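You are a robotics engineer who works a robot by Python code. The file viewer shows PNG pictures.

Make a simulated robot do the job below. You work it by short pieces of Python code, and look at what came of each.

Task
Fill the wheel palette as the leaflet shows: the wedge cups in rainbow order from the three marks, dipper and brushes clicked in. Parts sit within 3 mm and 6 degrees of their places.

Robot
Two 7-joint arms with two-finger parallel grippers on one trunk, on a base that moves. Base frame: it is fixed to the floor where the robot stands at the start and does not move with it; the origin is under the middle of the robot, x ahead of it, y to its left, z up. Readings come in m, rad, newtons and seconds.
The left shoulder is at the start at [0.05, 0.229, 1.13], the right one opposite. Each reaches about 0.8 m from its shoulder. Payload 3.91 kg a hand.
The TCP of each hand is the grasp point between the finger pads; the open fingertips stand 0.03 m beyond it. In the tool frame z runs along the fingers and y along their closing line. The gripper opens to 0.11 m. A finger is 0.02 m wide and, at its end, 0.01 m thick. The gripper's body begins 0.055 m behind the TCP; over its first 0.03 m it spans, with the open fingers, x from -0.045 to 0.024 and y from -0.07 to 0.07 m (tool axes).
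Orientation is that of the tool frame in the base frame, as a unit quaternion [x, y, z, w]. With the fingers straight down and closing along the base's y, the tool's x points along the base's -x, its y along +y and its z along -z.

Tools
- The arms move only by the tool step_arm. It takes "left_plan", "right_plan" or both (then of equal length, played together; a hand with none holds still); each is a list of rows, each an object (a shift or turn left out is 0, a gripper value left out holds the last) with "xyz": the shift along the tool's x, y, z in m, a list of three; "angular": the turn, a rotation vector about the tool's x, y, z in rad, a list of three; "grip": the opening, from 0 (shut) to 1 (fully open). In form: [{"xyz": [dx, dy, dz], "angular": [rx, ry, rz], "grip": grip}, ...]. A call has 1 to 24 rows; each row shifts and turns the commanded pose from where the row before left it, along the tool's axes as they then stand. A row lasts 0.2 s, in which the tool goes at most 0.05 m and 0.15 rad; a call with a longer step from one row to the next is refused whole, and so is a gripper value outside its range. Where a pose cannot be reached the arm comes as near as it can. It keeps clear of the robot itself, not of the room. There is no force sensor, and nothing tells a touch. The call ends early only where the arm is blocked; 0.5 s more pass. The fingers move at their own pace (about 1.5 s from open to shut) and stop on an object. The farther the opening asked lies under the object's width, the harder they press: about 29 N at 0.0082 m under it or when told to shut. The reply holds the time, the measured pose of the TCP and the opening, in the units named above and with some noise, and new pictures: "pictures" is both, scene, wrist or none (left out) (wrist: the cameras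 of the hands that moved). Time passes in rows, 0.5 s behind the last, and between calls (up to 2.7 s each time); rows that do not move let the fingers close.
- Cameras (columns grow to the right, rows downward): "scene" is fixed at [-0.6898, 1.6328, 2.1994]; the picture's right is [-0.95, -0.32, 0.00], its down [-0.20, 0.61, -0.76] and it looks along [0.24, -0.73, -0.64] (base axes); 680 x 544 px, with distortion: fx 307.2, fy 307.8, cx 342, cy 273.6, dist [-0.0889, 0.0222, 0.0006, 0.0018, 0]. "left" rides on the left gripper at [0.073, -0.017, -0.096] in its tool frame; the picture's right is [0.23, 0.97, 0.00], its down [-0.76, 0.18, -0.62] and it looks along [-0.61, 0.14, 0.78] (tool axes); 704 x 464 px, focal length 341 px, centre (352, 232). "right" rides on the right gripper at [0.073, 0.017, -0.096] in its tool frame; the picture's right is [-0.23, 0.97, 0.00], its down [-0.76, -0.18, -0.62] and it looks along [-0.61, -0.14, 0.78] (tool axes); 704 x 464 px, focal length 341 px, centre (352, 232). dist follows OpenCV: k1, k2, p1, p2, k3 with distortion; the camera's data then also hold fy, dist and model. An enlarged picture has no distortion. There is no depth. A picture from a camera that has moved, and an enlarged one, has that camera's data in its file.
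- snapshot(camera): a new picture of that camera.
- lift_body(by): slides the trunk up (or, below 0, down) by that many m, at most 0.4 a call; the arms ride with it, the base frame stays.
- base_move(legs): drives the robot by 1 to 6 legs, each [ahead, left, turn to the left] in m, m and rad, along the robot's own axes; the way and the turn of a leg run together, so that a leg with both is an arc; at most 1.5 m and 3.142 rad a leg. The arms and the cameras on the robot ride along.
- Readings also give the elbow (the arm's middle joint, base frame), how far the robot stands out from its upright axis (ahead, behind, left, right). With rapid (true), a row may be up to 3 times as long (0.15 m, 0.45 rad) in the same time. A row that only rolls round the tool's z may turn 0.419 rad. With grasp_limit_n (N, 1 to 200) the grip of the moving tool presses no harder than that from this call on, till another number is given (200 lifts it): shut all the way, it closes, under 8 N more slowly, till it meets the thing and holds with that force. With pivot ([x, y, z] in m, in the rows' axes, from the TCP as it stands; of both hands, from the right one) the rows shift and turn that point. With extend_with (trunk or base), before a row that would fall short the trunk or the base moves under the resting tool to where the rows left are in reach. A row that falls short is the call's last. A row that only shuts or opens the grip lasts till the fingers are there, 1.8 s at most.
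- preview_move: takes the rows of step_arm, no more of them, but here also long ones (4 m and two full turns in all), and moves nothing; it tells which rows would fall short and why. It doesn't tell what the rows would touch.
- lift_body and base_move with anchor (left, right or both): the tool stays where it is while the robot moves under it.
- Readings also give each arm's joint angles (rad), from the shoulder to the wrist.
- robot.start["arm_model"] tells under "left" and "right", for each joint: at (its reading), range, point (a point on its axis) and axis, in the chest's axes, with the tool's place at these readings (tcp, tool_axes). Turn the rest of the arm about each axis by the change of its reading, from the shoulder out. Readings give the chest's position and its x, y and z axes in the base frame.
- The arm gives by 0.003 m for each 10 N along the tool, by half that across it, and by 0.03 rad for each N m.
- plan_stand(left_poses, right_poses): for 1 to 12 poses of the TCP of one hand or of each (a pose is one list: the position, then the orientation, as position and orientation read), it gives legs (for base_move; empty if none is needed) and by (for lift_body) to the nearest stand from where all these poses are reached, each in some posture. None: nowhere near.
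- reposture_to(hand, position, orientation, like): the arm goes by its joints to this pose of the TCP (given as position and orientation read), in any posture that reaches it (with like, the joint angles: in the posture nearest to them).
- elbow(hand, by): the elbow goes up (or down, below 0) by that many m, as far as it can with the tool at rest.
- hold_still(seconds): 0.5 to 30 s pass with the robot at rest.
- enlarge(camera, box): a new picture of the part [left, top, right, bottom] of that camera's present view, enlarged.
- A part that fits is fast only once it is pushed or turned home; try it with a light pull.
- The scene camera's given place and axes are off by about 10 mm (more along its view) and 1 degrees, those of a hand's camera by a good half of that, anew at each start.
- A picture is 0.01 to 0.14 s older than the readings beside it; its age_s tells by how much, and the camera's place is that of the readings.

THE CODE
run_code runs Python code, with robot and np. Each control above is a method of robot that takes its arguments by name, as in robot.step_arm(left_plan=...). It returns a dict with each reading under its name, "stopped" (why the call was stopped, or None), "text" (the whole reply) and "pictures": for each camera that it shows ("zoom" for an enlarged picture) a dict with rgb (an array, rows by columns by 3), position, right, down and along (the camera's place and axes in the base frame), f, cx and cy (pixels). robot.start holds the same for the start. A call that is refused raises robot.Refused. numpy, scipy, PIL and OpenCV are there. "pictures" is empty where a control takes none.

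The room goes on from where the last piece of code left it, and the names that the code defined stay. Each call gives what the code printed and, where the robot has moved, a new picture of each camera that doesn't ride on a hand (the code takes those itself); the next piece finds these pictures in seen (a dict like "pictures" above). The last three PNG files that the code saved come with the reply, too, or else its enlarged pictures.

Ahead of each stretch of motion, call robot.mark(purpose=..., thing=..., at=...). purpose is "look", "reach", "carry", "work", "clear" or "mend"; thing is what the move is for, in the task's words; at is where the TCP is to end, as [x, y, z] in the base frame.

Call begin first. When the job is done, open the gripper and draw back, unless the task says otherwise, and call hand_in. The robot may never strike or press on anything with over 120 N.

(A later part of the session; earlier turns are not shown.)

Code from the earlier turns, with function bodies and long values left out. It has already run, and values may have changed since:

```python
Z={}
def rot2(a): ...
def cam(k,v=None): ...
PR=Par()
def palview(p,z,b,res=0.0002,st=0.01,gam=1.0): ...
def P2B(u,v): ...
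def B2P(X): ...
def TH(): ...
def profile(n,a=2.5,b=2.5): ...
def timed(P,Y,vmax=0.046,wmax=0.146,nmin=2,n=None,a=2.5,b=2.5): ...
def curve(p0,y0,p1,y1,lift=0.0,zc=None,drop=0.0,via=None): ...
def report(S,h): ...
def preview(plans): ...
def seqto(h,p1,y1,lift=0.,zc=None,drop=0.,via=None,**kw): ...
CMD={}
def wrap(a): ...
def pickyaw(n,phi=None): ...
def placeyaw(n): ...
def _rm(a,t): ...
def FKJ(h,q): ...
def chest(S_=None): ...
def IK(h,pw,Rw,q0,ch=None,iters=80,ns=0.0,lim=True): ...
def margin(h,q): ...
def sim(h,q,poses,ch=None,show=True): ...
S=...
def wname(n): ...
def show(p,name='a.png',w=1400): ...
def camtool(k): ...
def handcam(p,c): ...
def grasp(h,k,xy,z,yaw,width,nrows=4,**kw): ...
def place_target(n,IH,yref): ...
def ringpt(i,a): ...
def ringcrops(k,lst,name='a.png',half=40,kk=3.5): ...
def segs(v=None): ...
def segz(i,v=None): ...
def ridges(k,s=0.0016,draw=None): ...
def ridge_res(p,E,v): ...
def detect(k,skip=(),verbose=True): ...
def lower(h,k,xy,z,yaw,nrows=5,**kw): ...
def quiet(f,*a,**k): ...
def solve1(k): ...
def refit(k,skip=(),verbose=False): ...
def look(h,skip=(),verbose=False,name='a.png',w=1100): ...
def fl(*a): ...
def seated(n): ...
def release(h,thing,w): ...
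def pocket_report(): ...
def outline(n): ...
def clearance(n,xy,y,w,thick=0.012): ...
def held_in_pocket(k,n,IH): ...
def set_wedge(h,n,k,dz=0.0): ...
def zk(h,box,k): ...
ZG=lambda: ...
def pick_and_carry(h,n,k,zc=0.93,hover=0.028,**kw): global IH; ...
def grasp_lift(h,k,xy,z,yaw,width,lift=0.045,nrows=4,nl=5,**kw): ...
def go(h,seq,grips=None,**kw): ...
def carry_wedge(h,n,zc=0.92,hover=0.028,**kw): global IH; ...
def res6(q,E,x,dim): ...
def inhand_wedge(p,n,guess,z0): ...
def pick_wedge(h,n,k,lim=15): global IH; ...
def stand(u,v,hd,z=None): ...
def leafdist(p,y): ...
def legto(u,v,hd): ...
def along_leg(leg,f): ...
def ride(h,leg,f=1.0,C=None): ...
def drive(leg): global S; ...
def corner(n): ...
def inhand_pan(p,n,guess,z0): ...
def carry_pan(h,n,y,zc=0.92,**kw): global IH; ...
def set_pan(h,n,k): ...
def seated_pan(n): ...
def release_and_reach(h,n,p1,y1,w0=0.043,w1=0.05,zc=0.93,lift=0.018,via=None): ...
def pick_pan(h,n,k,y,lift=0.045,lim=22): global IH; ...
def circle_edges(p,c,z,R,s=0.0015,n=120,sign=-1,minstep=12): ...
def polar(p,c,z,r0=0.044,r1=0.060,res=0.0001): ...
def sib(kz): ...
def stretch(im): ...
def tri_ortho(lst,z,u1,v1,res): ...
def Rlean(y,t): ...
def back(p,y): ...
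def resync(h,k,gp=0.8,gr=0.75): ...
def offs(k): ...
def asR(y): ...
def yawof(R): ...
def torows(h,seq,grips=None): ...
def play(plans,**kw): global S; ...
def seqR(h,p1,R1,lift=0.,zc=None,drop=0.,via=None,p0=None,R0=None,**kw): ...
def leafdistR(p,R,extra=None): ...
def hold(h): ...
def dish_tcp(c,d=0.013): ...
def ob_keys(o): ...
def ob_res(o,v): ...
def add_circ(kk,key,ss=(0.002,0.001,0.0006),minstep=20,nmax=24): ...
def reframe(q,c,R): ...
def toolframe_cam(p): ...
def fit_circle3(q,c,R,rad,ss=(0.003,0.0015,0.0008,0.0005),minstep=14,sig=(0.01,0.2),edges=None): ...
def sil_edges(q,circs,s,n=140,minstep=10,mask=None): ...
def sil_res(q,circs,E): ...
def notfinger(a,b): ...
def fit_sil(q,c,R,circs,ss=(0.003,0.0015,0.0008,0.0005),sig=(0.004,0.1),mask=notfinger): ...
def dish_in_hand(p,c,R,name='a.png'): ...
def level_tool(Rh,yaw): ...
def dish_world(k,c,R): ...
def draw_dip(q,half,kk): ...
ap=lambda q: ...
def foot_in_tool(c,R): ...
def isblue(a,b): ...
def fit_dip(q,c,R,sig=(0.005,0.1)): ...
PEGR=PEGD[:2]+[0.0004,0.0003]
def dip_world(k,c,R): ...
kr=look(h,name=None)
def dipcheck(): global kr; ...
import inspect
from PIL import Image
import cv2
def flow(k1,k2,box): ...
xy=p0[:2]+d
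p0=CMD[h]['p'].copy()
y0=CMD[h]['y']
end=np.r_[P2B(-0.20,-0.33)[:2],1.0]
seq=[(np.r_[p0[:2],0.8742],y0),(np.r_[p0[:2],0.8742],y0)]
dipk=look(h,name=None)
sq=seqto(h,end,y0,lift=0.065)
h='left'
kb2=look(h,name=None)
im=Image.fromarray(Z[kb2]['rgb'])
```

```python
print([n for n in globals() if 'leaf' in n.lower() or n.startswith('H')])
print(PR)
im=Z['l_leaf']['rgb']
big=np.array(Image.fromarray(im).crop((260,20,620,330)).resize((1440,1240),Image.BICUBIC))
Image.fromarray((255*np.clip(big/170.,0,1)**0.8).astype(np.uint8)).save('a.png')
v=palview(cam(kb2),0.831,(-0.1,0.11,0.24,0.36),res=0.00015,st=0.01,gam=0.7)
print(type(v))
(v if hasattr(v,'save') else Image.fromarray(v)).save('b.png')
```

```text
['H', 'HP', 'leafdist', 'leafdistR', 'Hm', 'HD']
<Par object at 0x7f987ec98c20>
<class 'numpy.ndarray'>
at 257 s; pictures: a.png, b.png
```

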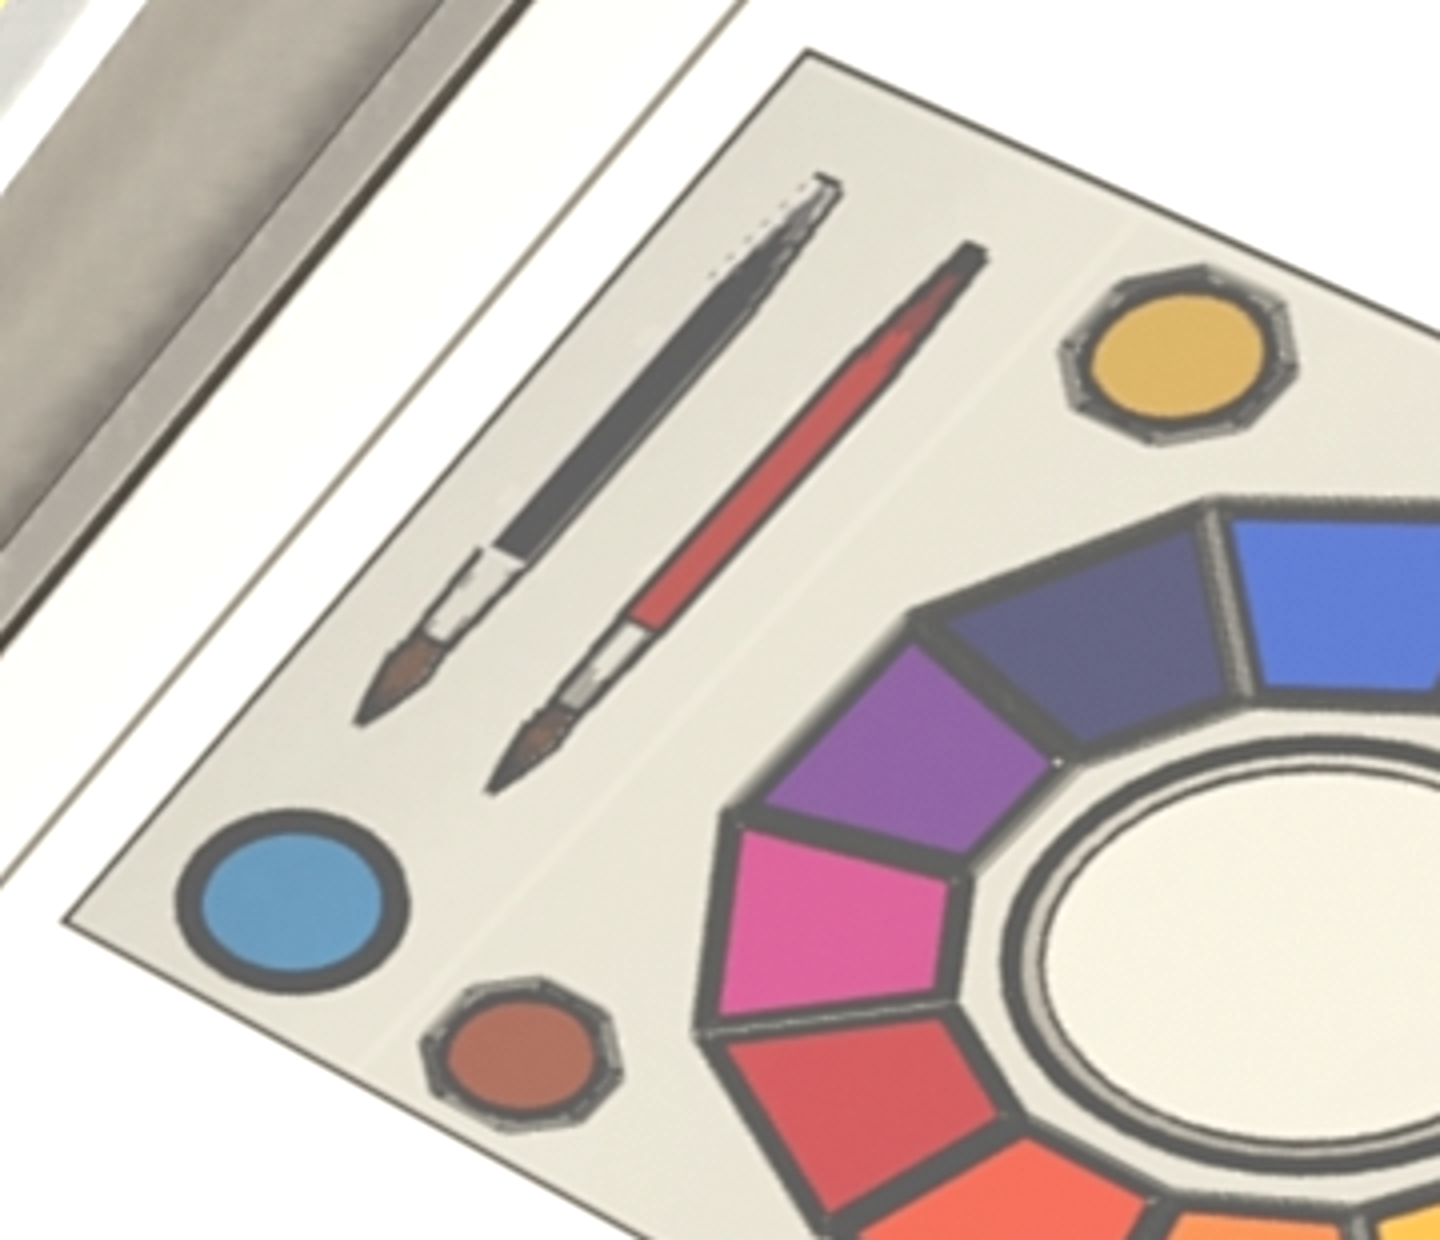

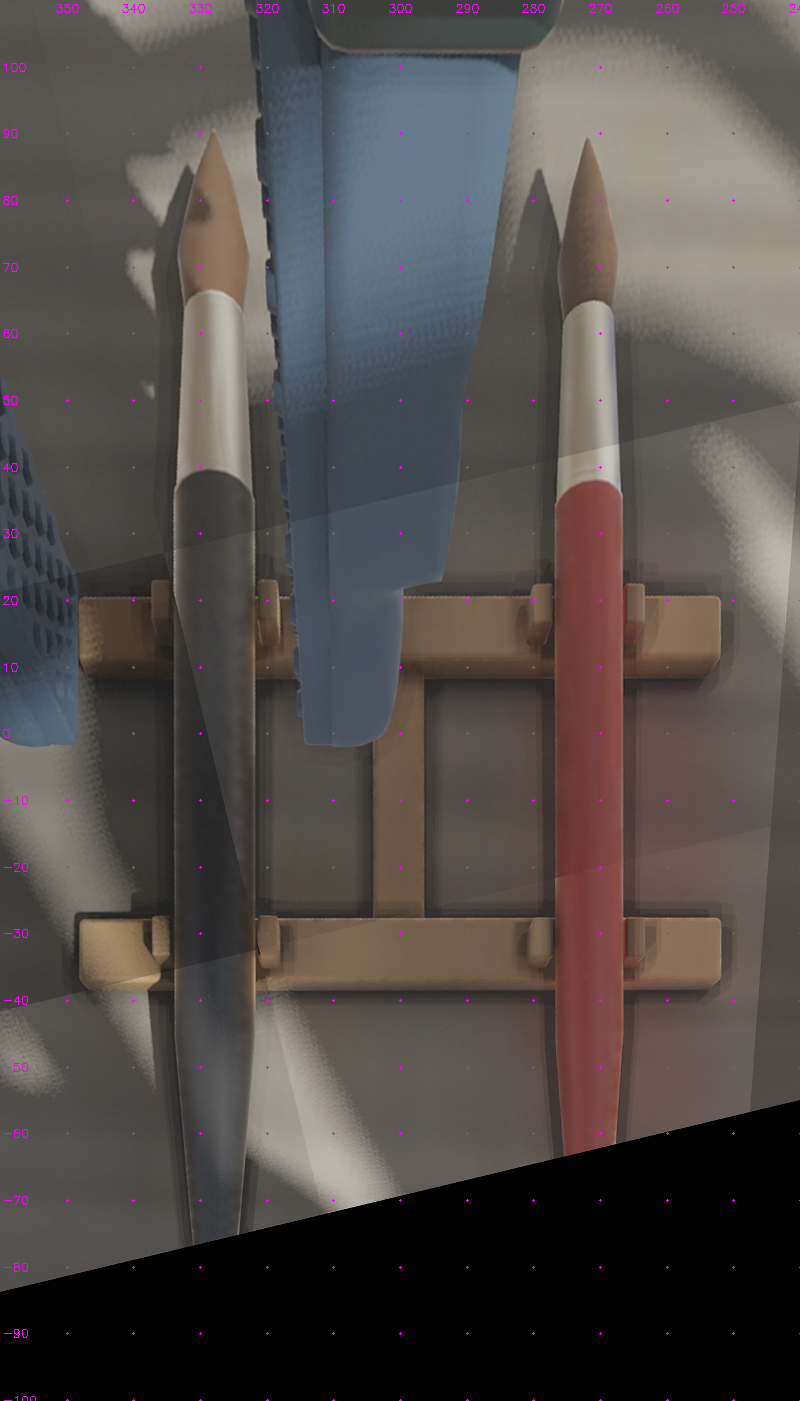

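```python
from scipy import ndimage as ndi
im=Z['l_leaf']['rgb'].astype(float)
K=4
big=cv2.resize(im,None,fx=K,fy=K,interpolation=cv2.INTER_CUBIC)
def blobc(x,y,thr=0.5):
    c=big[int(y*K)-6:int(y*K)+6,int(x*K)-6:int(x*K)+6].reshape(-1,3).mean(0)
    dark=np.array([40,40,38.])
    d=np.linalg.norm(big-c,axis=2); m=d<thr*np.linalg.norm(c-dark)
    L,n=ndi.label(m); mm=ndi.binary_fill_holes(L==L[int(y*K),int(x*K)])
    return mm
seeds={'ochre':((555,108),(-0.112,0.112)),'sienna':((390,284),(-0.112,-0.112)),'grey':((616,405),(0.112,-0.112)),'dip':((333,245),tuple(PEGR)),'dish':((587,258),(0,0))}
print(PR.__dict__ if hasattr(PR,'__dict__') else None)
masks={k:blobc(*s[0]) for k,s in seeds.items()}
src=[];dst=[]
for k,m in masks.items():
    yy,xx=np.nonzero(m); c=((xx.mean()+0.5)/K-0.5,(yy.mean()+0.5)/K-0.5); src.append(c); dst.append(seeds[k][1]); print(k,np.round(c,2),m.sum())
src=np.array(src);dst=np.array(dst)
cs=np.array([[260+807/4-0.5,20+50/4-0.5],[260+66/4-0.5,20+919/4-0.5],[625,440]]); cd=np.array([[-0.22,0.14],[-0.22,-0.14],[0.14,-0.14]])
Hl,_=cv2.findHomography(np.vstack([src,cs]),np.vstack([dst,cd]),0)
def ap(Hh,P): P=np.c_[P,np.ones(len(P))]@Hh.T; return P[:,:2]/P[:,2:]
for it in range(3):
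    # centroid correction for perspective
    src2=[]
    for k,m in masks.items():
        yy,xx=np.nonzero(m); P=np.c_[(xx+0.5)/K-0.5,(yy+0.5)/K-0.5]; w=1/np.abs(np.c_[P,np.ones(len(P))]@Hl[2])**3
        c=(ap(Hl,P)*w[:,None]).sum(0)/w.sum(); src2.append(ap(np.linalg.inv(Hl),c[None])[0])
    src2=np.array(src2); Hl,_=cv2.findHomography(np.vstack([src2,src2,cs]),np.vstack([dst,dst,cd]),0)
print(((ap(Hl,np.vstack([src2,cs]))-np.vstack([dst,cd]))*1e3).round(2))
res_=0.00018; u0,u1,v0,v1=-0.23,-0.08,-0.15,0.15
V,U=np.meshgrid(np.arange(v1,v0,-res_),np.arange(u1,u0,-res_))
P=ap(np.linalg.inv(Hl),np.c_[U.ravel(),V.ravel()]).astype(np.float32)
out=cv2.remap(im.astype(np.float32),P[:,0].reshape(U.shape),P[:,1].reshape(U.shape),cv2.INTER_CUBIC)
out=(255*np.clip(out/170.,0,1)**0.8).astype(np.uint8).copy()
for vv in np.arange(-0.14,0.1401,0.01):
    x=int(round((v1-vv)/res_)); cv2.putText(out,'%d'%round(vv*1e3),(x-14,14),0,0.42,(255,0,255),1)
    for uu in np.arange(-0.22,-0.0801,0.01): cv2.circle(out,(x,int(round((u1-uu)/res_))),2,(255,0,255),-1)
for uu in np.arange(-0.22,-0.0801,0.01): cv2.putText(out,'%d'%round(uu*1e3),(0,int(round((u1-uu)/res_))+4),0,0.42,(255,0,255),1)
Image.fromarray(out).save('a.png')
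```

```text
0': array([0.0002, 0.0002, 0.0002, 0.0005, 0.0004, 0.0003]), 'blue': array([0.0001, 0.0001, 0.0016]), 'violet@old': array([0.0002, 0.0002, 0.0016]), 'rv': array([0.0002, 0.0002, 0.0016]), 'ochre@old': array([0.0002, 0.0002]), 'n_r_0.7345_0.2723_1.1695': array([0.0003, 0.0004, 0.0003, 0.001 , 0.0009, 0.0007]), 'bv': array([0.0002, 0.0002, 0.0014]), 'Fl': array([0.0004, 0.0002, 0.0006]), 'fin': array([0.0001, 0.0003]), 'Fr': array([0.0005, 0.0003, 0.0007]), 'n_l_0.6307_0.5221_1.0945': array([0.0002, 0.0002, 0.0001, 0.0006, 0.0003, 0.0003]), 'n_l_0.7209_0.5259_0.9811': array([0.0003, 0.0003, 0.0002, 0.0013, 0.0013, 0.0007]), 'n_l_0.6852_0.3014_0.9813': array([0.0002, 0.0002, 0.0001, 0.0009, 0.0006, 0.0004]), 'ring': array([0.    , 0.0001, 0.0007]), 'oct': array([0.0001, 0.0001, 0.    , 0.0007]), 'n_l_0.6892_0.3017_0.9555': array([0.0002, 0.0002, 0.0001, 0.0011, 0.0007, 0.0004]), 'n_l_0.5075_0.4512_0.9820': array([0.0003, 0.0002, 0.0002, 0.0011, 0.0009, 0.0005]), 'n_l_0.7029_0.2169_0.9864': array([0.0002, 0.0002, 0.0001, 0.0006, 0.0005, 0.0003]), 'n_l_0.7017_0.2152_0.9587': array([0.0002, 0.0002, 0.0001, 0.0009, 0.0006, 0.0004]), 'n_l_0.4589_0.7087_0.9825': array([0.0002, 0.0002, 0.0002, 0.0009, 0.0008, 0.0004]), 'n_l_0.8273_0.4099_0.9855': array([0.0002, 0.0003, 0.0002, 0.001 , 0.001 , 0.0006]), 'red@p': array([0.0001, 0.0001, 0.0011]), 'ZW': array([0.0007]), 'n_l_0.8303_0.4099_0.9571': array([0.0003, 0.0003, 0.0004, 0.0015, 0.0014, 0.0011]), 'n_l_0.3751_0.6459_0.9843': array([0.0003, 0.0003, 0.0002, 0.0009, 0.0008, 0.0005]), 'n_l_0.7664_0.1870_0.9866': array([0.0002, 0.0002, 0.0001, 0.0006, 0.0005, 0.0004]), 'n_l_0.7648_0.1862_0.9563': array([0.0002, 0.0002, 0.0001, 0.0008, 0.0006, 0.0004]), 'n_l_0.4238_0.7278_0.9831': array([0.0003, 0.0003, 0.0003, 0.0015, 0.0013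, 0.0009]), 'n_l_0.8885_0.3287_0.9856': array([0.0003, 0.0002, 0.0002, 0.0012, 0.001 , 0.0006]), 'n_l_0.8904_0.3287_0.9561': array([0.0003, 0.0003, 0.0002, 0.0015, 0.0011, 0.0006]), 'n_l_0.6947_0.0984_0.9826': array([0.0003, 0.0003, 0.0003, 0.0015, 0.0012, 0.001 ]), 'n_l_0.8855_0.2300_0.9871': array([0.0002, 0.0002, 0.0002, 0.0006, 0.0005, 0.0004]), 'blue@p': array([0.0001, 0.0001, 0.0011]), 'yellow@p': array([0.0001, 0.0001, 0.001 ]), 'ro@p': array([0.0001, 0.0001, 0.0012]), 'orange@p': array([0.0001, 0.0001, 0.0011]), 'n_l_0.8870_0.2294_0.9599': array([0.0002, 0.0002, 0.0001, 0.0007, 0.0006, 0.0004]), 'n_l_0.8900_0.0516_0.9836': array([0.0003, 0.0003, 0.0002, 0.0012, 0.0007, 0.0005]), 'n_l_0.7058_0.2502_0.9847': array([0.0002, 0.0003, 0.0001, 0.0011, 0.0006, 0.0004]), 'n_l_0.7066_0.2515_0.9580': array([0.0003, 0.0003, 0.0002, 0.0014, 0.0012, 0.0006]), 'n_l_0.5875_0.5931_0.9840': array([0.0003, 0.0003, 0.0002, 0.0012, 0.0009, 0.0005]), 'n_l_0.6581_0.3367_0.9860': array([0.0002, 0.0002, 0.0001, 0.0007, 0.0005, 0.0004]), 'bv@p': array([0.0001, 0.0001, 0.0012]), 'yo@p': array([0.0001, 0.0001, 0.0012]), 'n_l_0.5756_0.5813_0.9822': array([0.0003, 0.0003, 0.0002, 0.0015, 0.0012, 0.0006]), 'violet': array([0.0002, 0.0002, 0.003 ]), 'n_l_0.6599_0.3388_0.9833': array([0.0002, 0.0002, 0.0001, 0.0007, 0.0005, 0.0004]), 'n_l_0.6601_0.3369_0.9556': array([0.0002, 0.0002, 0.0002, 0.0008, 0.0007, 0.0005]), 'n_l_0.6446_0.6706_0.9827': array([0.0003, 0.0003, 0.0002, 0.0011, 0.001 , 0.0007]), 'n_l_0.6643_0.2694_0.9821': array([0.0002, 0.0002, 0.0001, 0.0006, 0.0005, 0.0004]), 'violet@p': array([0.0001, 0.0001, 0.0009]), 'n_l_0.6655_0.2715_0.9550': array([0.0002, 0.0002, 0.0001, 0.0008, 0.0006, 0.0004]), 'n_l_0.4890_0.4862_0.9814': array([0.0002, 0.0003, 0.0002, 0.0014, 0.0012, 0.0007]),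 'n_l_0.8118_0.4425_0.9828': array([0.0002, 0.0002, 0.0001, 0.0008, 0.0006, 0.0003]), 'n_l_0.5078_0.4879_0.9806': array([0.0003, 0.0003, 0.0003, 0.0015, 0.0013, 0.0014]), 'teal': array([0.0002, 0.0002, 0.0034]), 'n_l_0.8088_0.4401_0.9853': array([0.0002, 0.0002, 0.0001, 0.0007, 0.0006, 0.0003]), 'n_l_0.8119_0.4421_0.9616': array([0.0002, 0.0002, 0.0001, 0.0008, 0.0006, 0.0003]), 'n_l_0.7157_0.5272_0.9822': array([0.0002, 0.0002, 0.0002, 0.0009, 0.0008, 0.0005]), 'teal@p': array([0.0001, 0.0001, 0.0012]), 'n_l_0.7254_0.3954_0.9835': array([0.0002, 0.0002, 0.0002, 0.0009, 0.0007, 0.0005]), 'n_l_0.7257_0.3957_0.9557': array([0.0002, 0.0002, 0.0002, 0.0012, 0.0008, 0.0007]), 'Ds': array([0.0014, 0.0015, 0.0017, 0.0006, 0.0006, 0.0005]), 'n_l_0.8441_0.7827_1.0106': array([0.0003, 0.0003, 0.0003, 0.0013, 0.0012, 0.0011]), 'yg': array([0.0003, 0.0003, 0.0047]), 'n_l_0.7752_0.4175_0.9847': array([0.0002, 0.0002, 0.0001, 0.0007, 0.0006, 0.0004]), 'green@p': array([0.0001, 0.0001, 0.0011]), 'n_l_0.7757_0.4173_0.9567': array([0.0002, 0.0002, 0.0001, 0.001 , 0.0007, 0.0005]), 'n_l_0.5744_0.8569_0.9836': array([0.0003, 0.0003, 0.0004, 0.0016, 0.0017, 0.0018]), 'n_l_0.7781_0.4937_0.9843': array([0.0002, 0.0002, 0.0002, 0.0009, 0.0007, 0.0005]), 'yg@p': array([0.0001, 0.0001, 0.0013]), 'n_l_0.7782_0.4899_0.9552': array([0.0002, 0.0002, 0.0002, 0.001 , 0.0012, 0.0007]), 'n_l_0.6449_0.8883_0.9820': array([0.0003, 0.0003, 0.0003, 0.0015, 0.0011, 0.0006]), 'n_l_0.5836_0.4144_0.9831': array([0.0002, 0.0002, 0.0002, 0.0009, 0.0006, 0.0004]), 'black@p': array([0.0003, 0.0002]), 'ZQ': array([0.0007]), 'ochre': array([0.0001, 0.0001]), 'n_l_0.6189_0.4858_0.9824': array([0.0002, 0.0002, 0.0002, 0.0011, 0.0009, 0.0005]), 'n_l_0.5959_0.4287_0.9880': array([0.0002, 0.0002, 0.0002, 0.0009, 0.0007, 0.0004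]), 'n_l_0.5962_0.4312_0.9577': array([0.0002, 0.0002, 0.0003, 0.0012, 0.0012, 0.0008]), 'n_l_0.6597_0.7402_0.9818': array([0.0003, 0.0003, 0.0003, 0.0016, 0.0014, 0.001 ]), 'n_l_0.6780_0.2185_0.9847': array([0.0002, 0.0002, 0.0002, 0.001 , 0.0007, 0.0006]), 'rv@p': array([0.0001, 0.0001, 0.001 ]), 'n_l_0.6773_0.2166_0.9573': array([0.0002, 0.0002, 0.0002, 0.0011, 0.0009, 0.0007]), 'n_l_0.3791_0.6363_0.9835': array([0.0003, 0.0003, 0.0004, 0.0016, 0.0017, 0.0018]), 'n_l_0.8763_0.3031_0.9883': array([0.0003, 0.0003, 0.0002, 0.0016, 0.0015, 0.0012]), 'n_l_0.8769_0.3002_0.9562': array([0.0003, 0.0003, 0.0003, 0.0017, 0.0017, 0.0015]), 'dish': array([0.0002, 0.0002, 0.0007, 0.    ]), 'n_l_0.6341_0.7846_0.9772': array([0.0004, 0.0003, 0.0003, 0.0014, 0.0015, 0.0016]), 'n_l_0.6615_0.3423_0.9732': array([0.0002, 0.0001, 0.0001, 0.0005, 0.0005, 0.0003]), 'n_l_0.6655_0.3432_0.9692': array([0.0002, 0.0001, 0.0001, 0.0005, 0.0005, 0.0004]), 'n_l_0.6665_0.3447_0.9578': array([0.0002, 0.0001, 0.0001, 0.0005, 0.0005, 0.0003]), 'n_l_0.6561_0.3380_0.9966': array([0.0002, 0.0001, 0.0001, 0.0005, 0.0005, 0.0004]), 'sienna@p': array([0.0002, 0.0002]), 'n_r_0.7074_-0.1537_1.1456': array([0.0006, 0.0006, 0.0006, 0.0015, 0.0011, 0.0015]), 'n_r_0.5982_0.1635_0.9873': array([0.0003, 0.0003, 0.0003, 0.0012, 0.0014, 0.001 ]), 'n_r_0.5977_0.1615_0.9849': array([0.0003, 0.0003, 0.0004, 0.0012, 0.0014, 0.0011]), 'n_r_0.5958_0.1608_0.9771': array([0.0003, 0.0003, 0.0004, 0.0013, 0.0015, 0.0012]), 'n_r_0.5961_0.1581_0.9714': array([0.0003, 0.0003, 0.0004, 0.0011, 0.0014, 0.001 ]), 'n_r_0.5960_0.1580_0.9713': array([0.0003, 0.0003, 0.0004, 0.0013, 0.0015, 0.0012]), 'n_r_0.5949_0.1613_0.9721': array([0.0003, 0.0003, 0.0004, 0.0013, 0.0015, 0.0012]), 'n_r_0.5952_0.1592_0.9766': array([0.0003, 0.0003, 0.0004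, 0.0013, 0.0015, 0.0012]), 'n_r_0.5974_0.1591_0.9710': array([0.0003, 0.0003, 0.0004, 0.0013, 0.0015, 0.0012]), 'n_r_0.5966_0.1602_0.9720': array([0.0003, 0.0003, 0.0003, 0.0013, 0.0014, 0.0009]), 'n_r_0.5950_0.1594_0.9708': array([0.0003, 0.0003, 0.0004, 0.0013, 0.0015, 0.0012]), 'n_r_0.5951_0.1595_0.9723': array([0.0003, 0.0003, 0.0004, 0.0013, 0.0015, 0.0012]), 'n_r_0.5952_0.1597_0.9724': array([0.0003, 0.0003, 0.0004, 0.0014, 0.0015, 0.0012]), 'n_r_0.5951_0.1605_0.9702': array([0.0003, 0.0003, 0.0004, 0.0014, 0.0015, 0.0013])}}
ochre [554.26 108.66] 16234
sienna [390.11 283.39] 12230
grey [616.01 404.96] 14811
dip [332.72 245.14] 19403
dish [587.16 258.65] 152621
[[-0.1  -0.1 ]
 [ 0.45 -0.09]
 [-0.07 -0.36]
 [-0.78 -0.74]
 [-0.29 -0.1 ]
 [ 0.58  0.54]
 [ 0.55  1.16]
 [ 0.44  1.06]]
at 257 s; pictures: a.png
```

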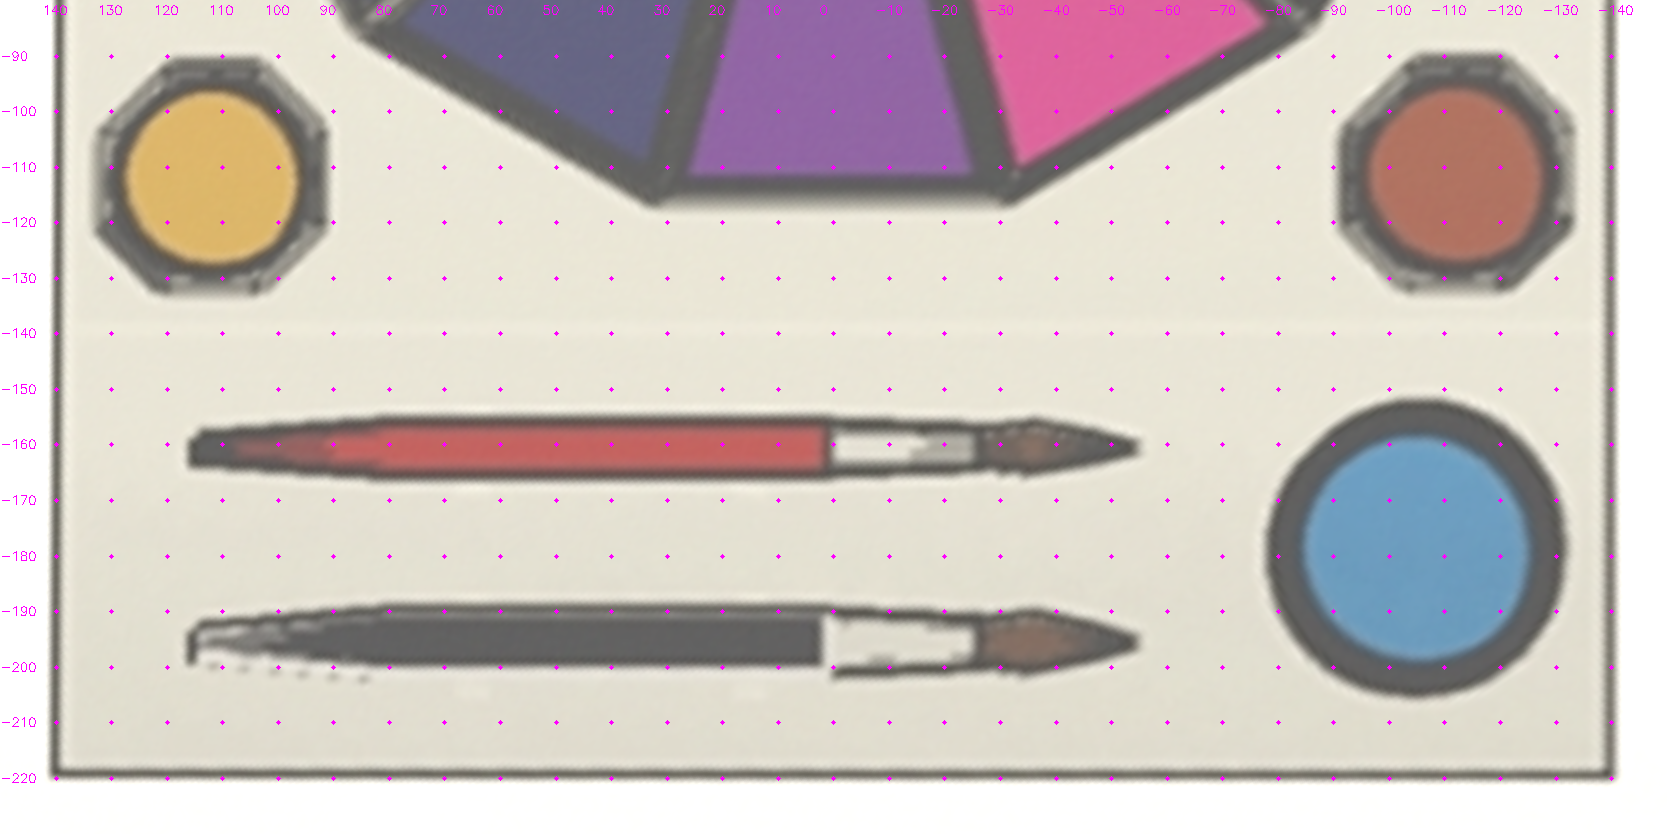

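```python
h='left'
g=P2B(-0.0055,0.3278)[:2]
robot.mark(purpose='reach',thing='black brush',at=fl(g[0],g[1],0.8575))
lower(h,kb2,g,0.8575,TH(),nrows=4)
print(S['left_position'])
if abs(S['left_position'][2]-0.8575)<0.003:
    play({h:([(CMD[h]['p'].copy(),CMD[h]['y'])],{0:0.0})})
kg=look(h,name=None)
print(S['left_grip_width'], B2P(camtool(kg)[0]),camtool(kg)[0][2])
im=Image.fromarray(Z[kg]['rgb']); im.thumbnail((1700,1700)); im.save('a.png')
Image.fromarray(palview(cam(kg),0.831,(-0.1,0.11,0.24,0.36),res=0.00015,st=0.01,gam=0.7)).save('b.png')
```

```text
resync [ 0.3 -0.3  1.2] [-0.0017  0.0038 -0.0021]
offset [0.  0.  0.4] [0. 0. 0.] shift [  1.2   1.  -32.6]
left pal-frame [-0.0035  0.3275] z 0.8552 psi 0.0 err mm [ 2.   0.5 -1.9] rot [ 0.    -0.002  0.005] w 0.0261 q [0.934, 1.333, -1.105, 1.805, 1.395, -1.45, 0.625] elb [0.3617, 0.6565, 1.0854] chest z 1.1315
[0.6554, 0.6134, 0.8552]
left pal-frame [-0.0035  0.3275] z 0.8552 psi 0.0 err mm [ 2.   0.5 -1.9] rot [ 0.    -0.002  0.005] w 0.0109 q [0.934, 1.333, -1.105, 1.805, 1.395, -1.45, 0.625] elb [0.3617, 0.6565, 1.0854] chest z 1.1315
l_80 
ridges 0
rms 0.92 bad [('l_45', 'ridge', 2.5), ('l_60', 'ridge', 2.9), ('l_61', 'ridge', 2.9)]
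noise [0. 0. 0. 0. 0. 0.] tool-cmd mm [ 2.3  0.5 -2.2] rot [ 0.0007 -0.0014  0.0046]
0.0109 [-0.0032  0.3273] 0.8548901811906111
at 259 s; pictures: scene, a.png, b.png
```

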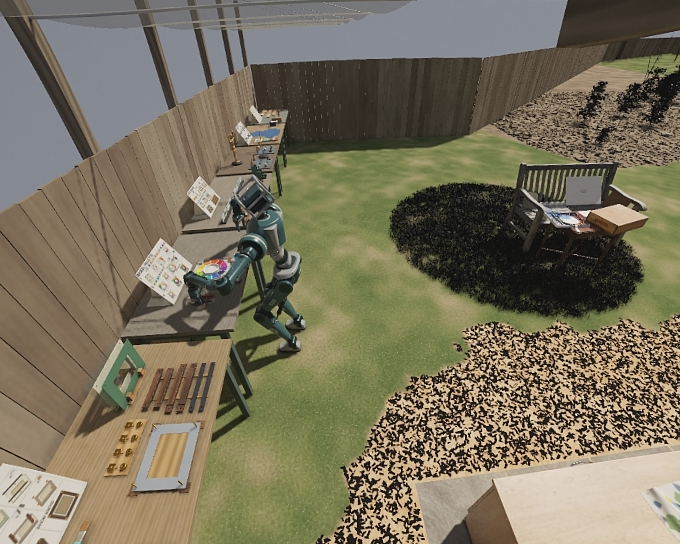

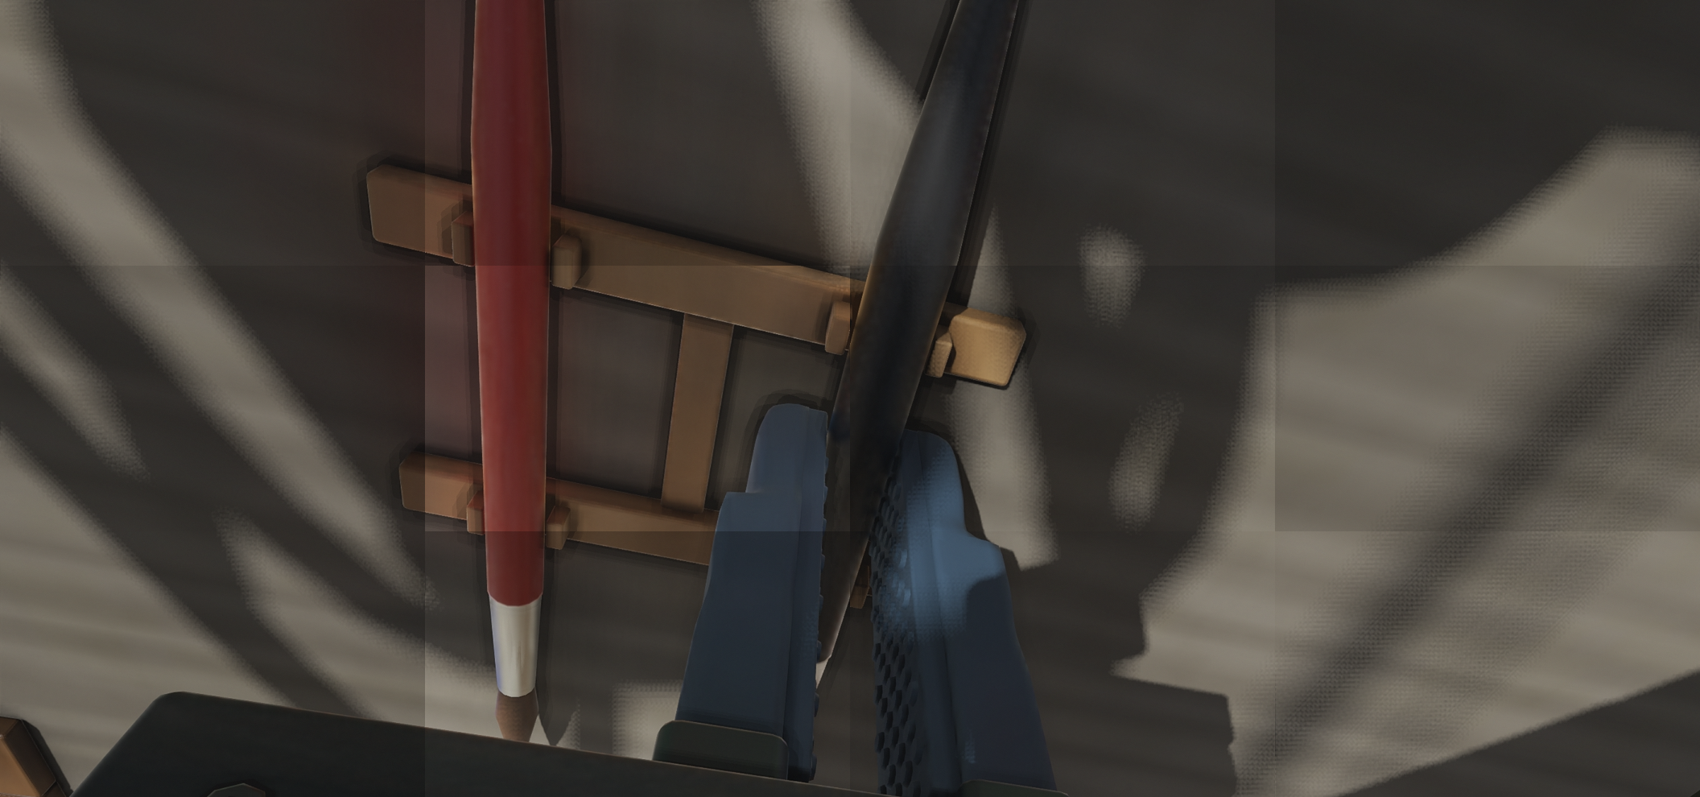

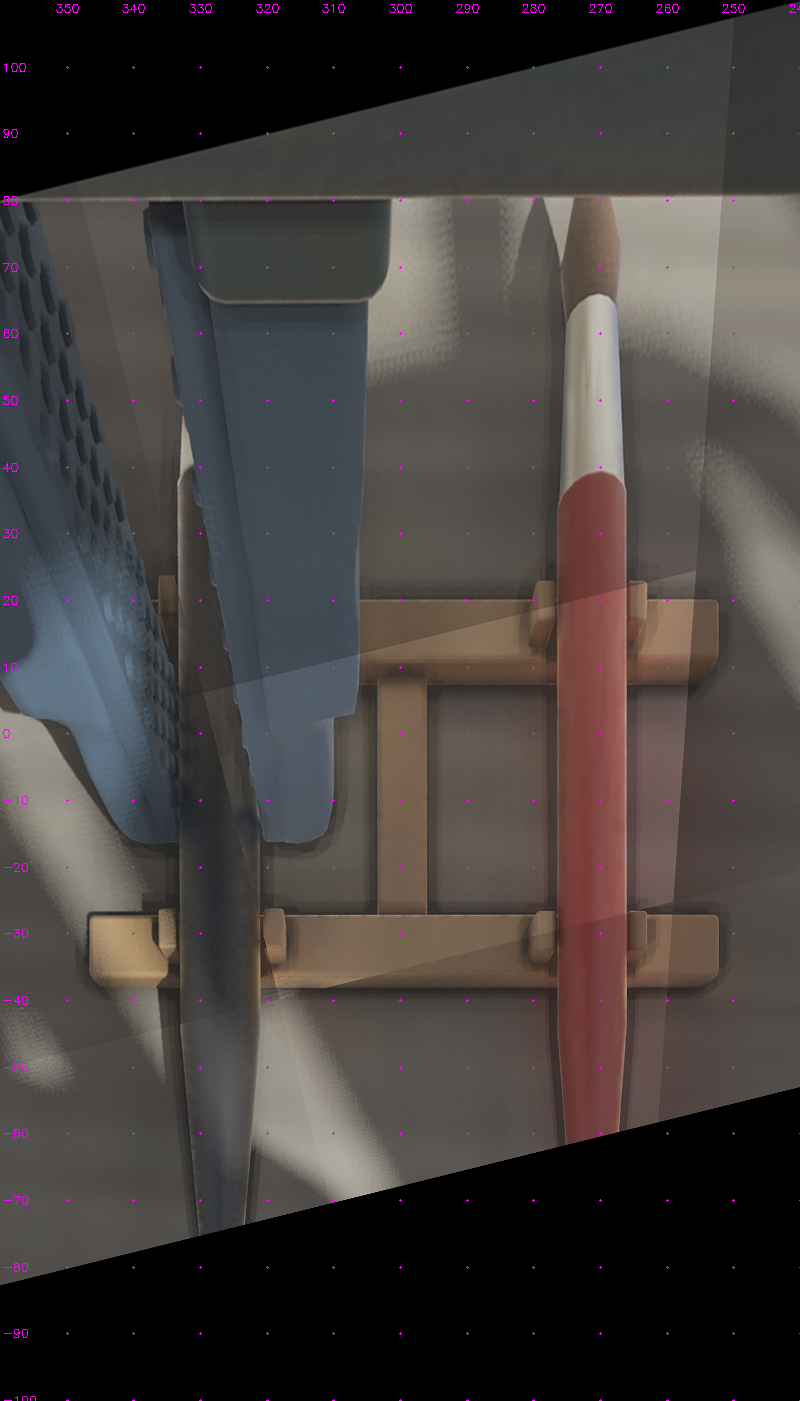

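```python
def projp(p,X):
    d=np.atleast_2d(X)-np.array(p['position']); zc=d@np.array(p['along'])
    return np.c_[p['cx']+p['f']*(d@np.array(p['right']))/zc, p['cy']+p['f']*(d@np.array(p['down']))/zc],zc
def W3(u,v,z): return np.r_[P2B(u,v)[:2],z]
cands=[]
for name,(cu,cv_) in {'b65':(-0.1956,0.065),'b15':(-0.1956,0.015),'r65':(-0.1608,0.065),'r15':(-0.1608,0.015)}.items():
    X=W3(cu,cv_,0.827); L=[]
    for k in Z:
        if not isinstance(k,str) or k.startswith('s_'): continue
        try: p=cam(k)
        except Exception: continue
        (uv,),(zc,)=projp(p,X); Hh,Ww=p['rgb'].shape[:2]
        if zc>0 and 60<uv[0]<Ww-60 and 60<uv[1]<Hh-60:
            d=X-np.array(p['position']); dd=rot2(TH()).T@d[:2]
            L.append((round(p['f']/zc),k,round(np.degrees(np.arctan2(np.hypot(*dd),-d[2]))),round(np.degrees(np.arctan2(dd[1],dd[0])))))
    L.sort(reverse=True); print(name,L[:14])
```

```text
b65 [(7220, 'l_23', 46, 135), (6266, 'l_22', 40, 135), (6243, 'l_47z83', 37, -113), (6217, 'l_50', 46, -118), (6055, 'l_47', 37, -113), (5722, 'l_48', 51, -123), (5439, 'l_49', 40, -118), (5384, 'l_22z47', 40, 135), (1902, 'l_a', 39, -41), (1771, 'r_a', 42, 33)]
b15 [(9532, 'l_27z56', 34, -144), (8182, 'l_28', 39, -144), (6906, 'l_27', 34, -144), (6904, 'l_25', 33, -145), (5376, 'l_47z83', 47, -106), (5258, 'l_50', 54, -111), (5214, 'l_47', 47, -106), (4963, 'l_48', 57, -116), (4688, 'l_49', 49, -111), (4230, 'l_16', 62, 173), (1880, 'l_a', 43, -47), (1681, 'r_a', 40, 25)]
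r65 [(6917, 'l_23', 40, 122), (6036, 'l_22', 35, 122), (6014, 'l_50', 43, -104), (5876, 'l_47z83', 35, -96), (5699, 'l_47', 35, -96), (5408, 'l_48', 49, -114), (5283, 'l_49', 38, -104), (5186, 'l_22z47', 35, 122), (1814, 'l_a', 42, -37), (1686, 'r_a', 45, 30)]
r15 [(9219, 'l_27z56', 27, -130), (9195, 'l_60', 34, -132), (8669, 'l_23', 30, 144), (8575, 'l_59', 32, -132), (8252, 'l_58', 30, -130), (7860, 'l_28', 32, -130), (7470, 'r_78', 37, 43), (7451, 'r_75', 37, 43), (7448, 'r_73', 37, 43), (7433, 'r_69', 37, 43), (7433, 'r_68', 37, 43), (7424, 'r_70', 37, 43), (7416, 'r_77', 37, 43), (7415, 'r_71', 37, 42)]
at 259 s; pictures: none, as the robot has not moved
```

```python
def clipview(k,cu,cv_,half=0.014,size=560,boxes=(),gam=0.7):
    p=cam(k); X=W3(cu,cv_,0.828); (uv,),(zc,)=projp(p,X); hh=half*p['f']/zc; s=size/(2*hh)
    M=np.array([[s,0,size/2-s*uv[0]],[0,s,size/2-s*uv[1]]])
    im=cv2.warpAffine(p['rgb'],M,(size,size),flags=cv2.INTER_CUBIC).astype(float)
    lo,hi=np.percentile(im,0.5),np.percentile(im,99.8); im=(255*np.clip((im-lo*0.7)/(hi-lo*0.7),0,1)**gam).astype(np.uint8).copy()
    for (a,b,c,d,e,f_) in boxes:
        for z in (e,f_):
            for uu in (a,b):
                for vv in (c,d):
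                    (q,),_=projp(p,W3(uu,vv,z)); q=M@np.r_[q,1]
                    cv2.circle(im,(int(round(q[0])),int(round(q[1]))),2,(255,0,255) if z==f_ else (0,255,0),-1)
    cv2.putText(im,k,(5,18),0,0.6,(255,255,0),1)
    return im,M
views=[('l_23',-0.1956,0.065),('l_47z83',-0.1956,0.065),('l_50',-0.1956,0.065),('l_27z56',-0.1956,0.015),('l_28',-0.1956,0.015),('l_47z83',-0.1956,0.015),('l_60',-0.1608,0.015),('r_78',-0.1608,0.015),('l_50',-0.1608,0.065)]
ims=[clipview(*v)[0] for v in views]
Image.fromarray(np.vstack([np.hstack(ims[i:i+3]) for i in (0,3,6)])).save('a.png')
```

```text
at 259 s; pictures: a.png
```

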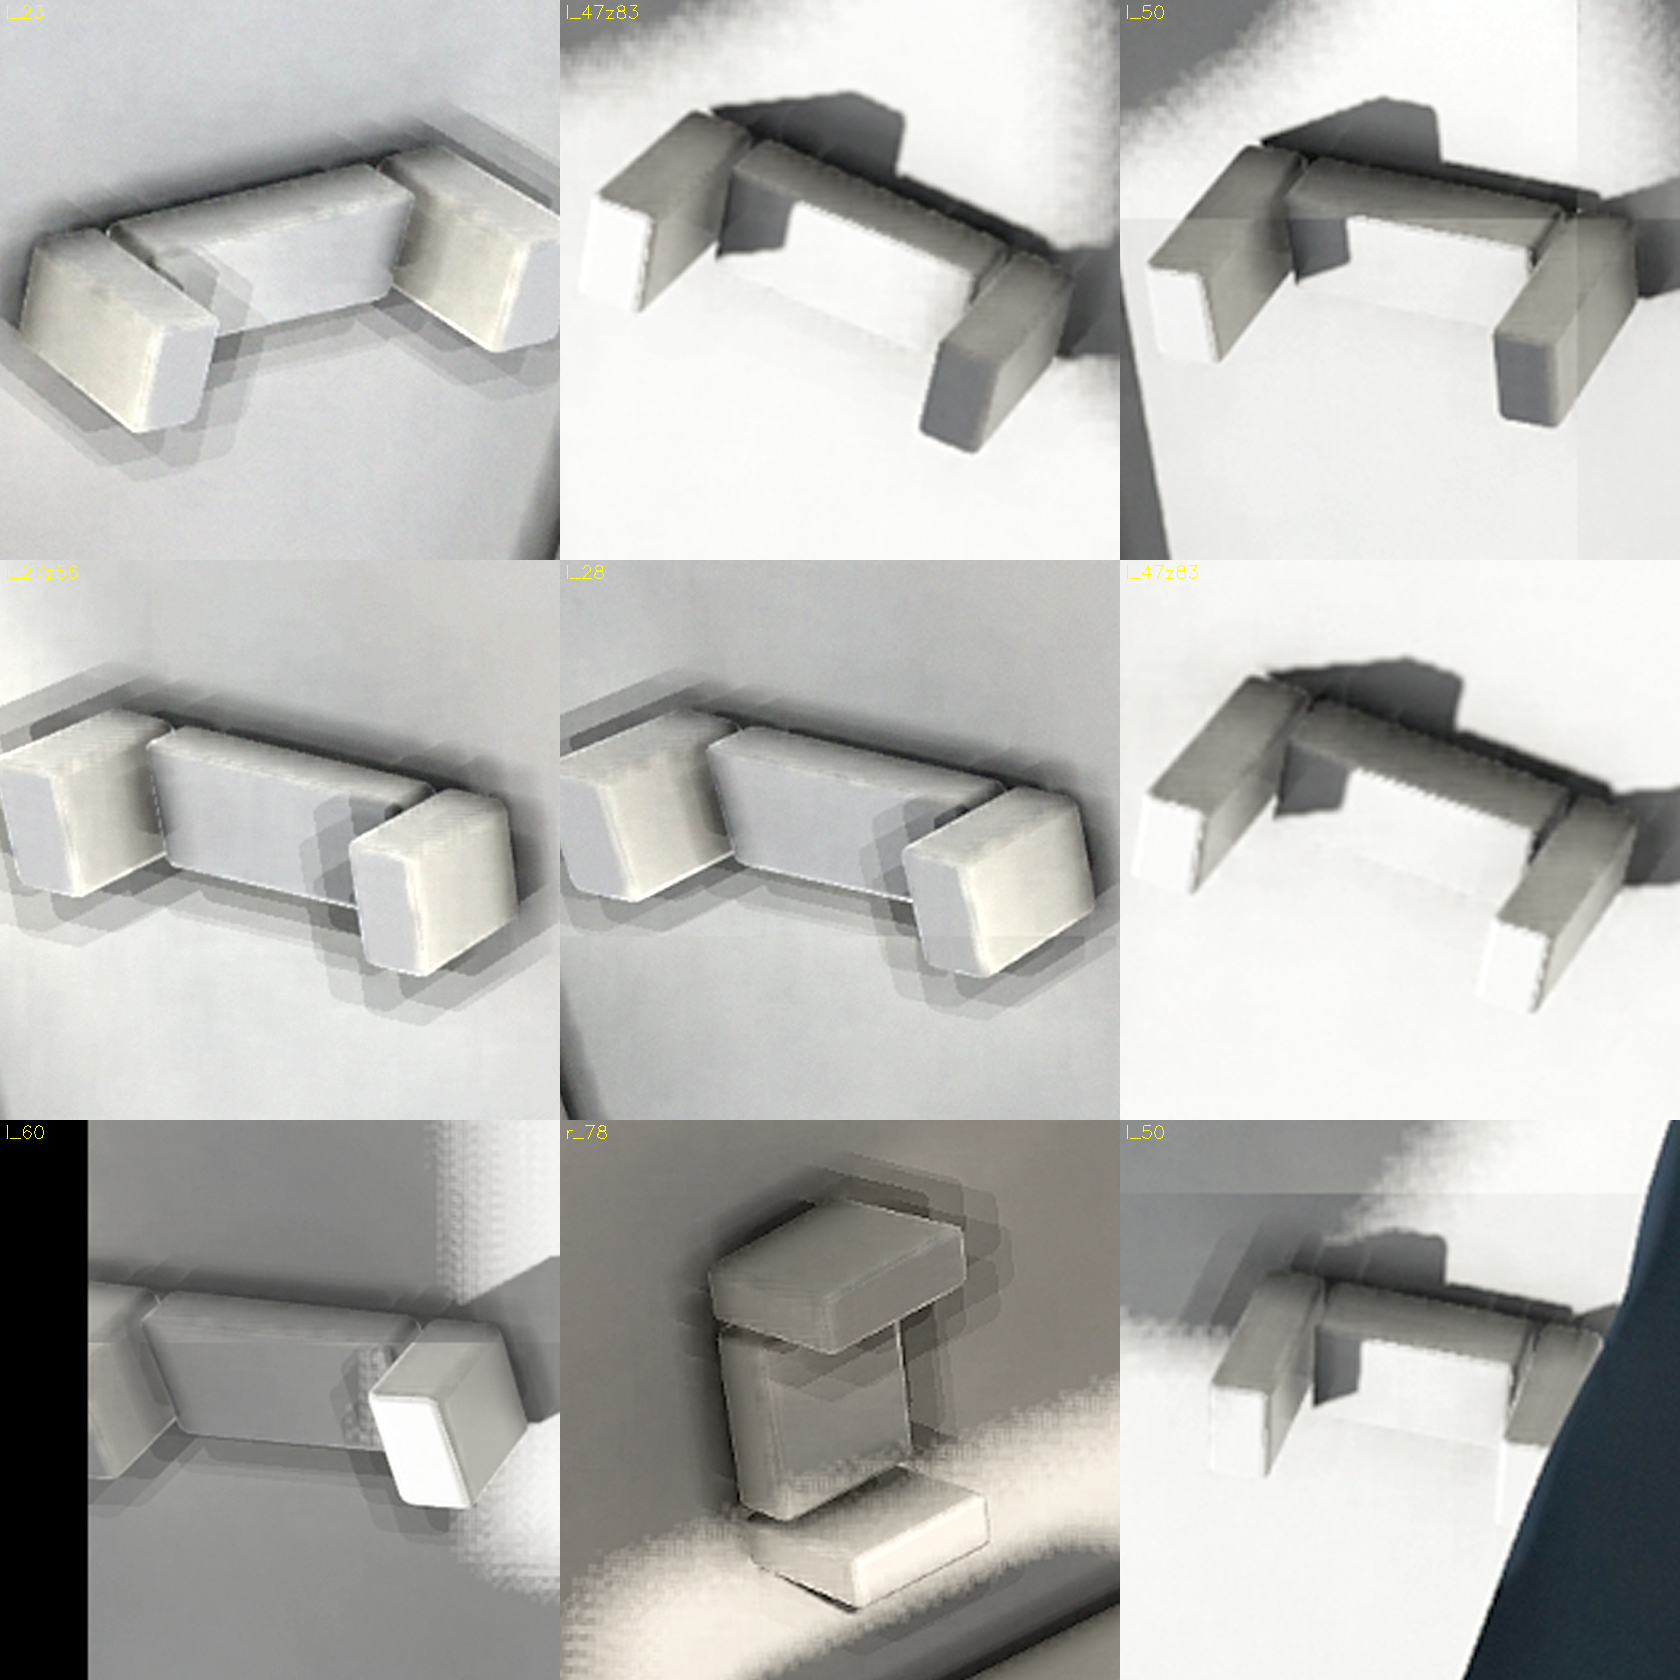

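```python
h='left'
resync(h,kg,0.8,0.6)
tgtB=P2B(-0.1956,0.0384)[:2]
yB=TH()-np.pi/2
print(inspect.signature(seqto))
sq=seqto(h,np.r_[tgtB,0.8725],yB,lift=0.04,zc=0.905,drop=0.028)
pp=CMD[h]['p']
for s in sq:
    print(B2P(s[0]).round(4),s[0][2].round(4),round(np.degrees(s[1]-TH()),1) if np.isscalar(s[1]) else s[1], 'step',round(np.linalg.norm(s[0]-pp),4)); pp=s[0]
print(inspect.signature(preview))
print(preview(h,sq))
```

```text
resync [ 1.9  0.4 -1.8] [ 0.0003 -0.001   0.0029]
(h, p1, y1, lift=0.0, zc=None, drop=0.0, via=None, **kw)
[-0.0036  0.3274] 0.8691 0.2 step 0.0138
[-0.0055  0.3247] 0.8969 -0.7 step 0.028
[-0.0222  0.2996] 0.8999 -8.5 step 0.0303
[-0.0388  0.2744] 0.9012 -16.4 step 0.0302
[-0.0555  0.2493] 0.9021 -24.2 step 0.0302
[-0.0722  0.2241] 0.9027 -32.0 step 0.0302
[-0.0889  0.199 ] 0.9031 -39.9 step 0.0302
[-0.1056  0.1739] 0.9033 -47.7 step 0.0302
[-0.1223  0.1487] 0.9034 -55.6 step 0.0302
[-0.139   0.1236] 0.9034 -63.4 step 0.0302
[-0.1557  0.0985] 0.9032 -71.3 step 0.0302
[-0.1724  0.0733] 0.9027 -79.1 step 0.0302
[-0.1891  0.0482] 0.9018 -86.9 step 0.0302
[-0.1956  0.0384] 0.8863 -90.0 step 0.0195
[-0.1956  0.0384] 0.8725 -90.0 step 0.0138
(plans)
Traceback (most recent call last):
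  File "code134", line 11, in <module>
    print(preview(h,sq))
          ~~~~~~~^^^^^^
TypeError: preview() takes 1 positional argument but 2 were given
at 259 s; pictures: none, as the robot has not moved
```

```python
robot.mark(purpose='carry',thing='black brush',at=fl(tgtB[0],tgtB[1],0.856))
go(h,sq)
k1=look(h,name=None)
print(S['left_grip_width'], B2P(camtool(k1)[0]),camtool(k1)[0][2])
im=Image.fromarray(Z[k1]['rgb']); im.thumbnail((1700,1700)); im.save('a.png')
Image.fromarray(palview(cam(k1),0.8333,(-0.24,-0.12,-0.04,0.13),res=0.00012,st=0.01,gam=0.8)).save('b.png')
```

```text
rows 15
every row is in reach
left pal-frame [-0.1978  0.0367] z 0.8726 psi -90.0 err mm [-1.3 -2.5  0.1] rot [-0.003  0.002 -0.004] w 0.0109 q [1.15, 0.623, -1.468, 2.391, 1.23, -1.714, 0.323] elb [0.5525, 0.5664, 1.0277] chest z 1.1312
l_81 bv(8) -0.1 0.8 0.0d; violet(8) -0.0 1.1 0.0d; ochre(49) 0.7 0.4
ridges 5
rms 0.91 bad [('l_45', 'ridge', 2.6), ('l_60', 'ridge', 2.9), ('l_61', 'ridge', 2.9)]
noise [-0.0007  0.0006 -0.0008 -0.0007  0.0026 -0.0005] tool-cmd mm [-2.4 -0.5  0.1] rot [-0.0024  0.0027 -0.0087]
0.0109 [-0.1979  0.0389] 0.872593759578339
at 262 s; pictures: scene, a.png, b.png
```

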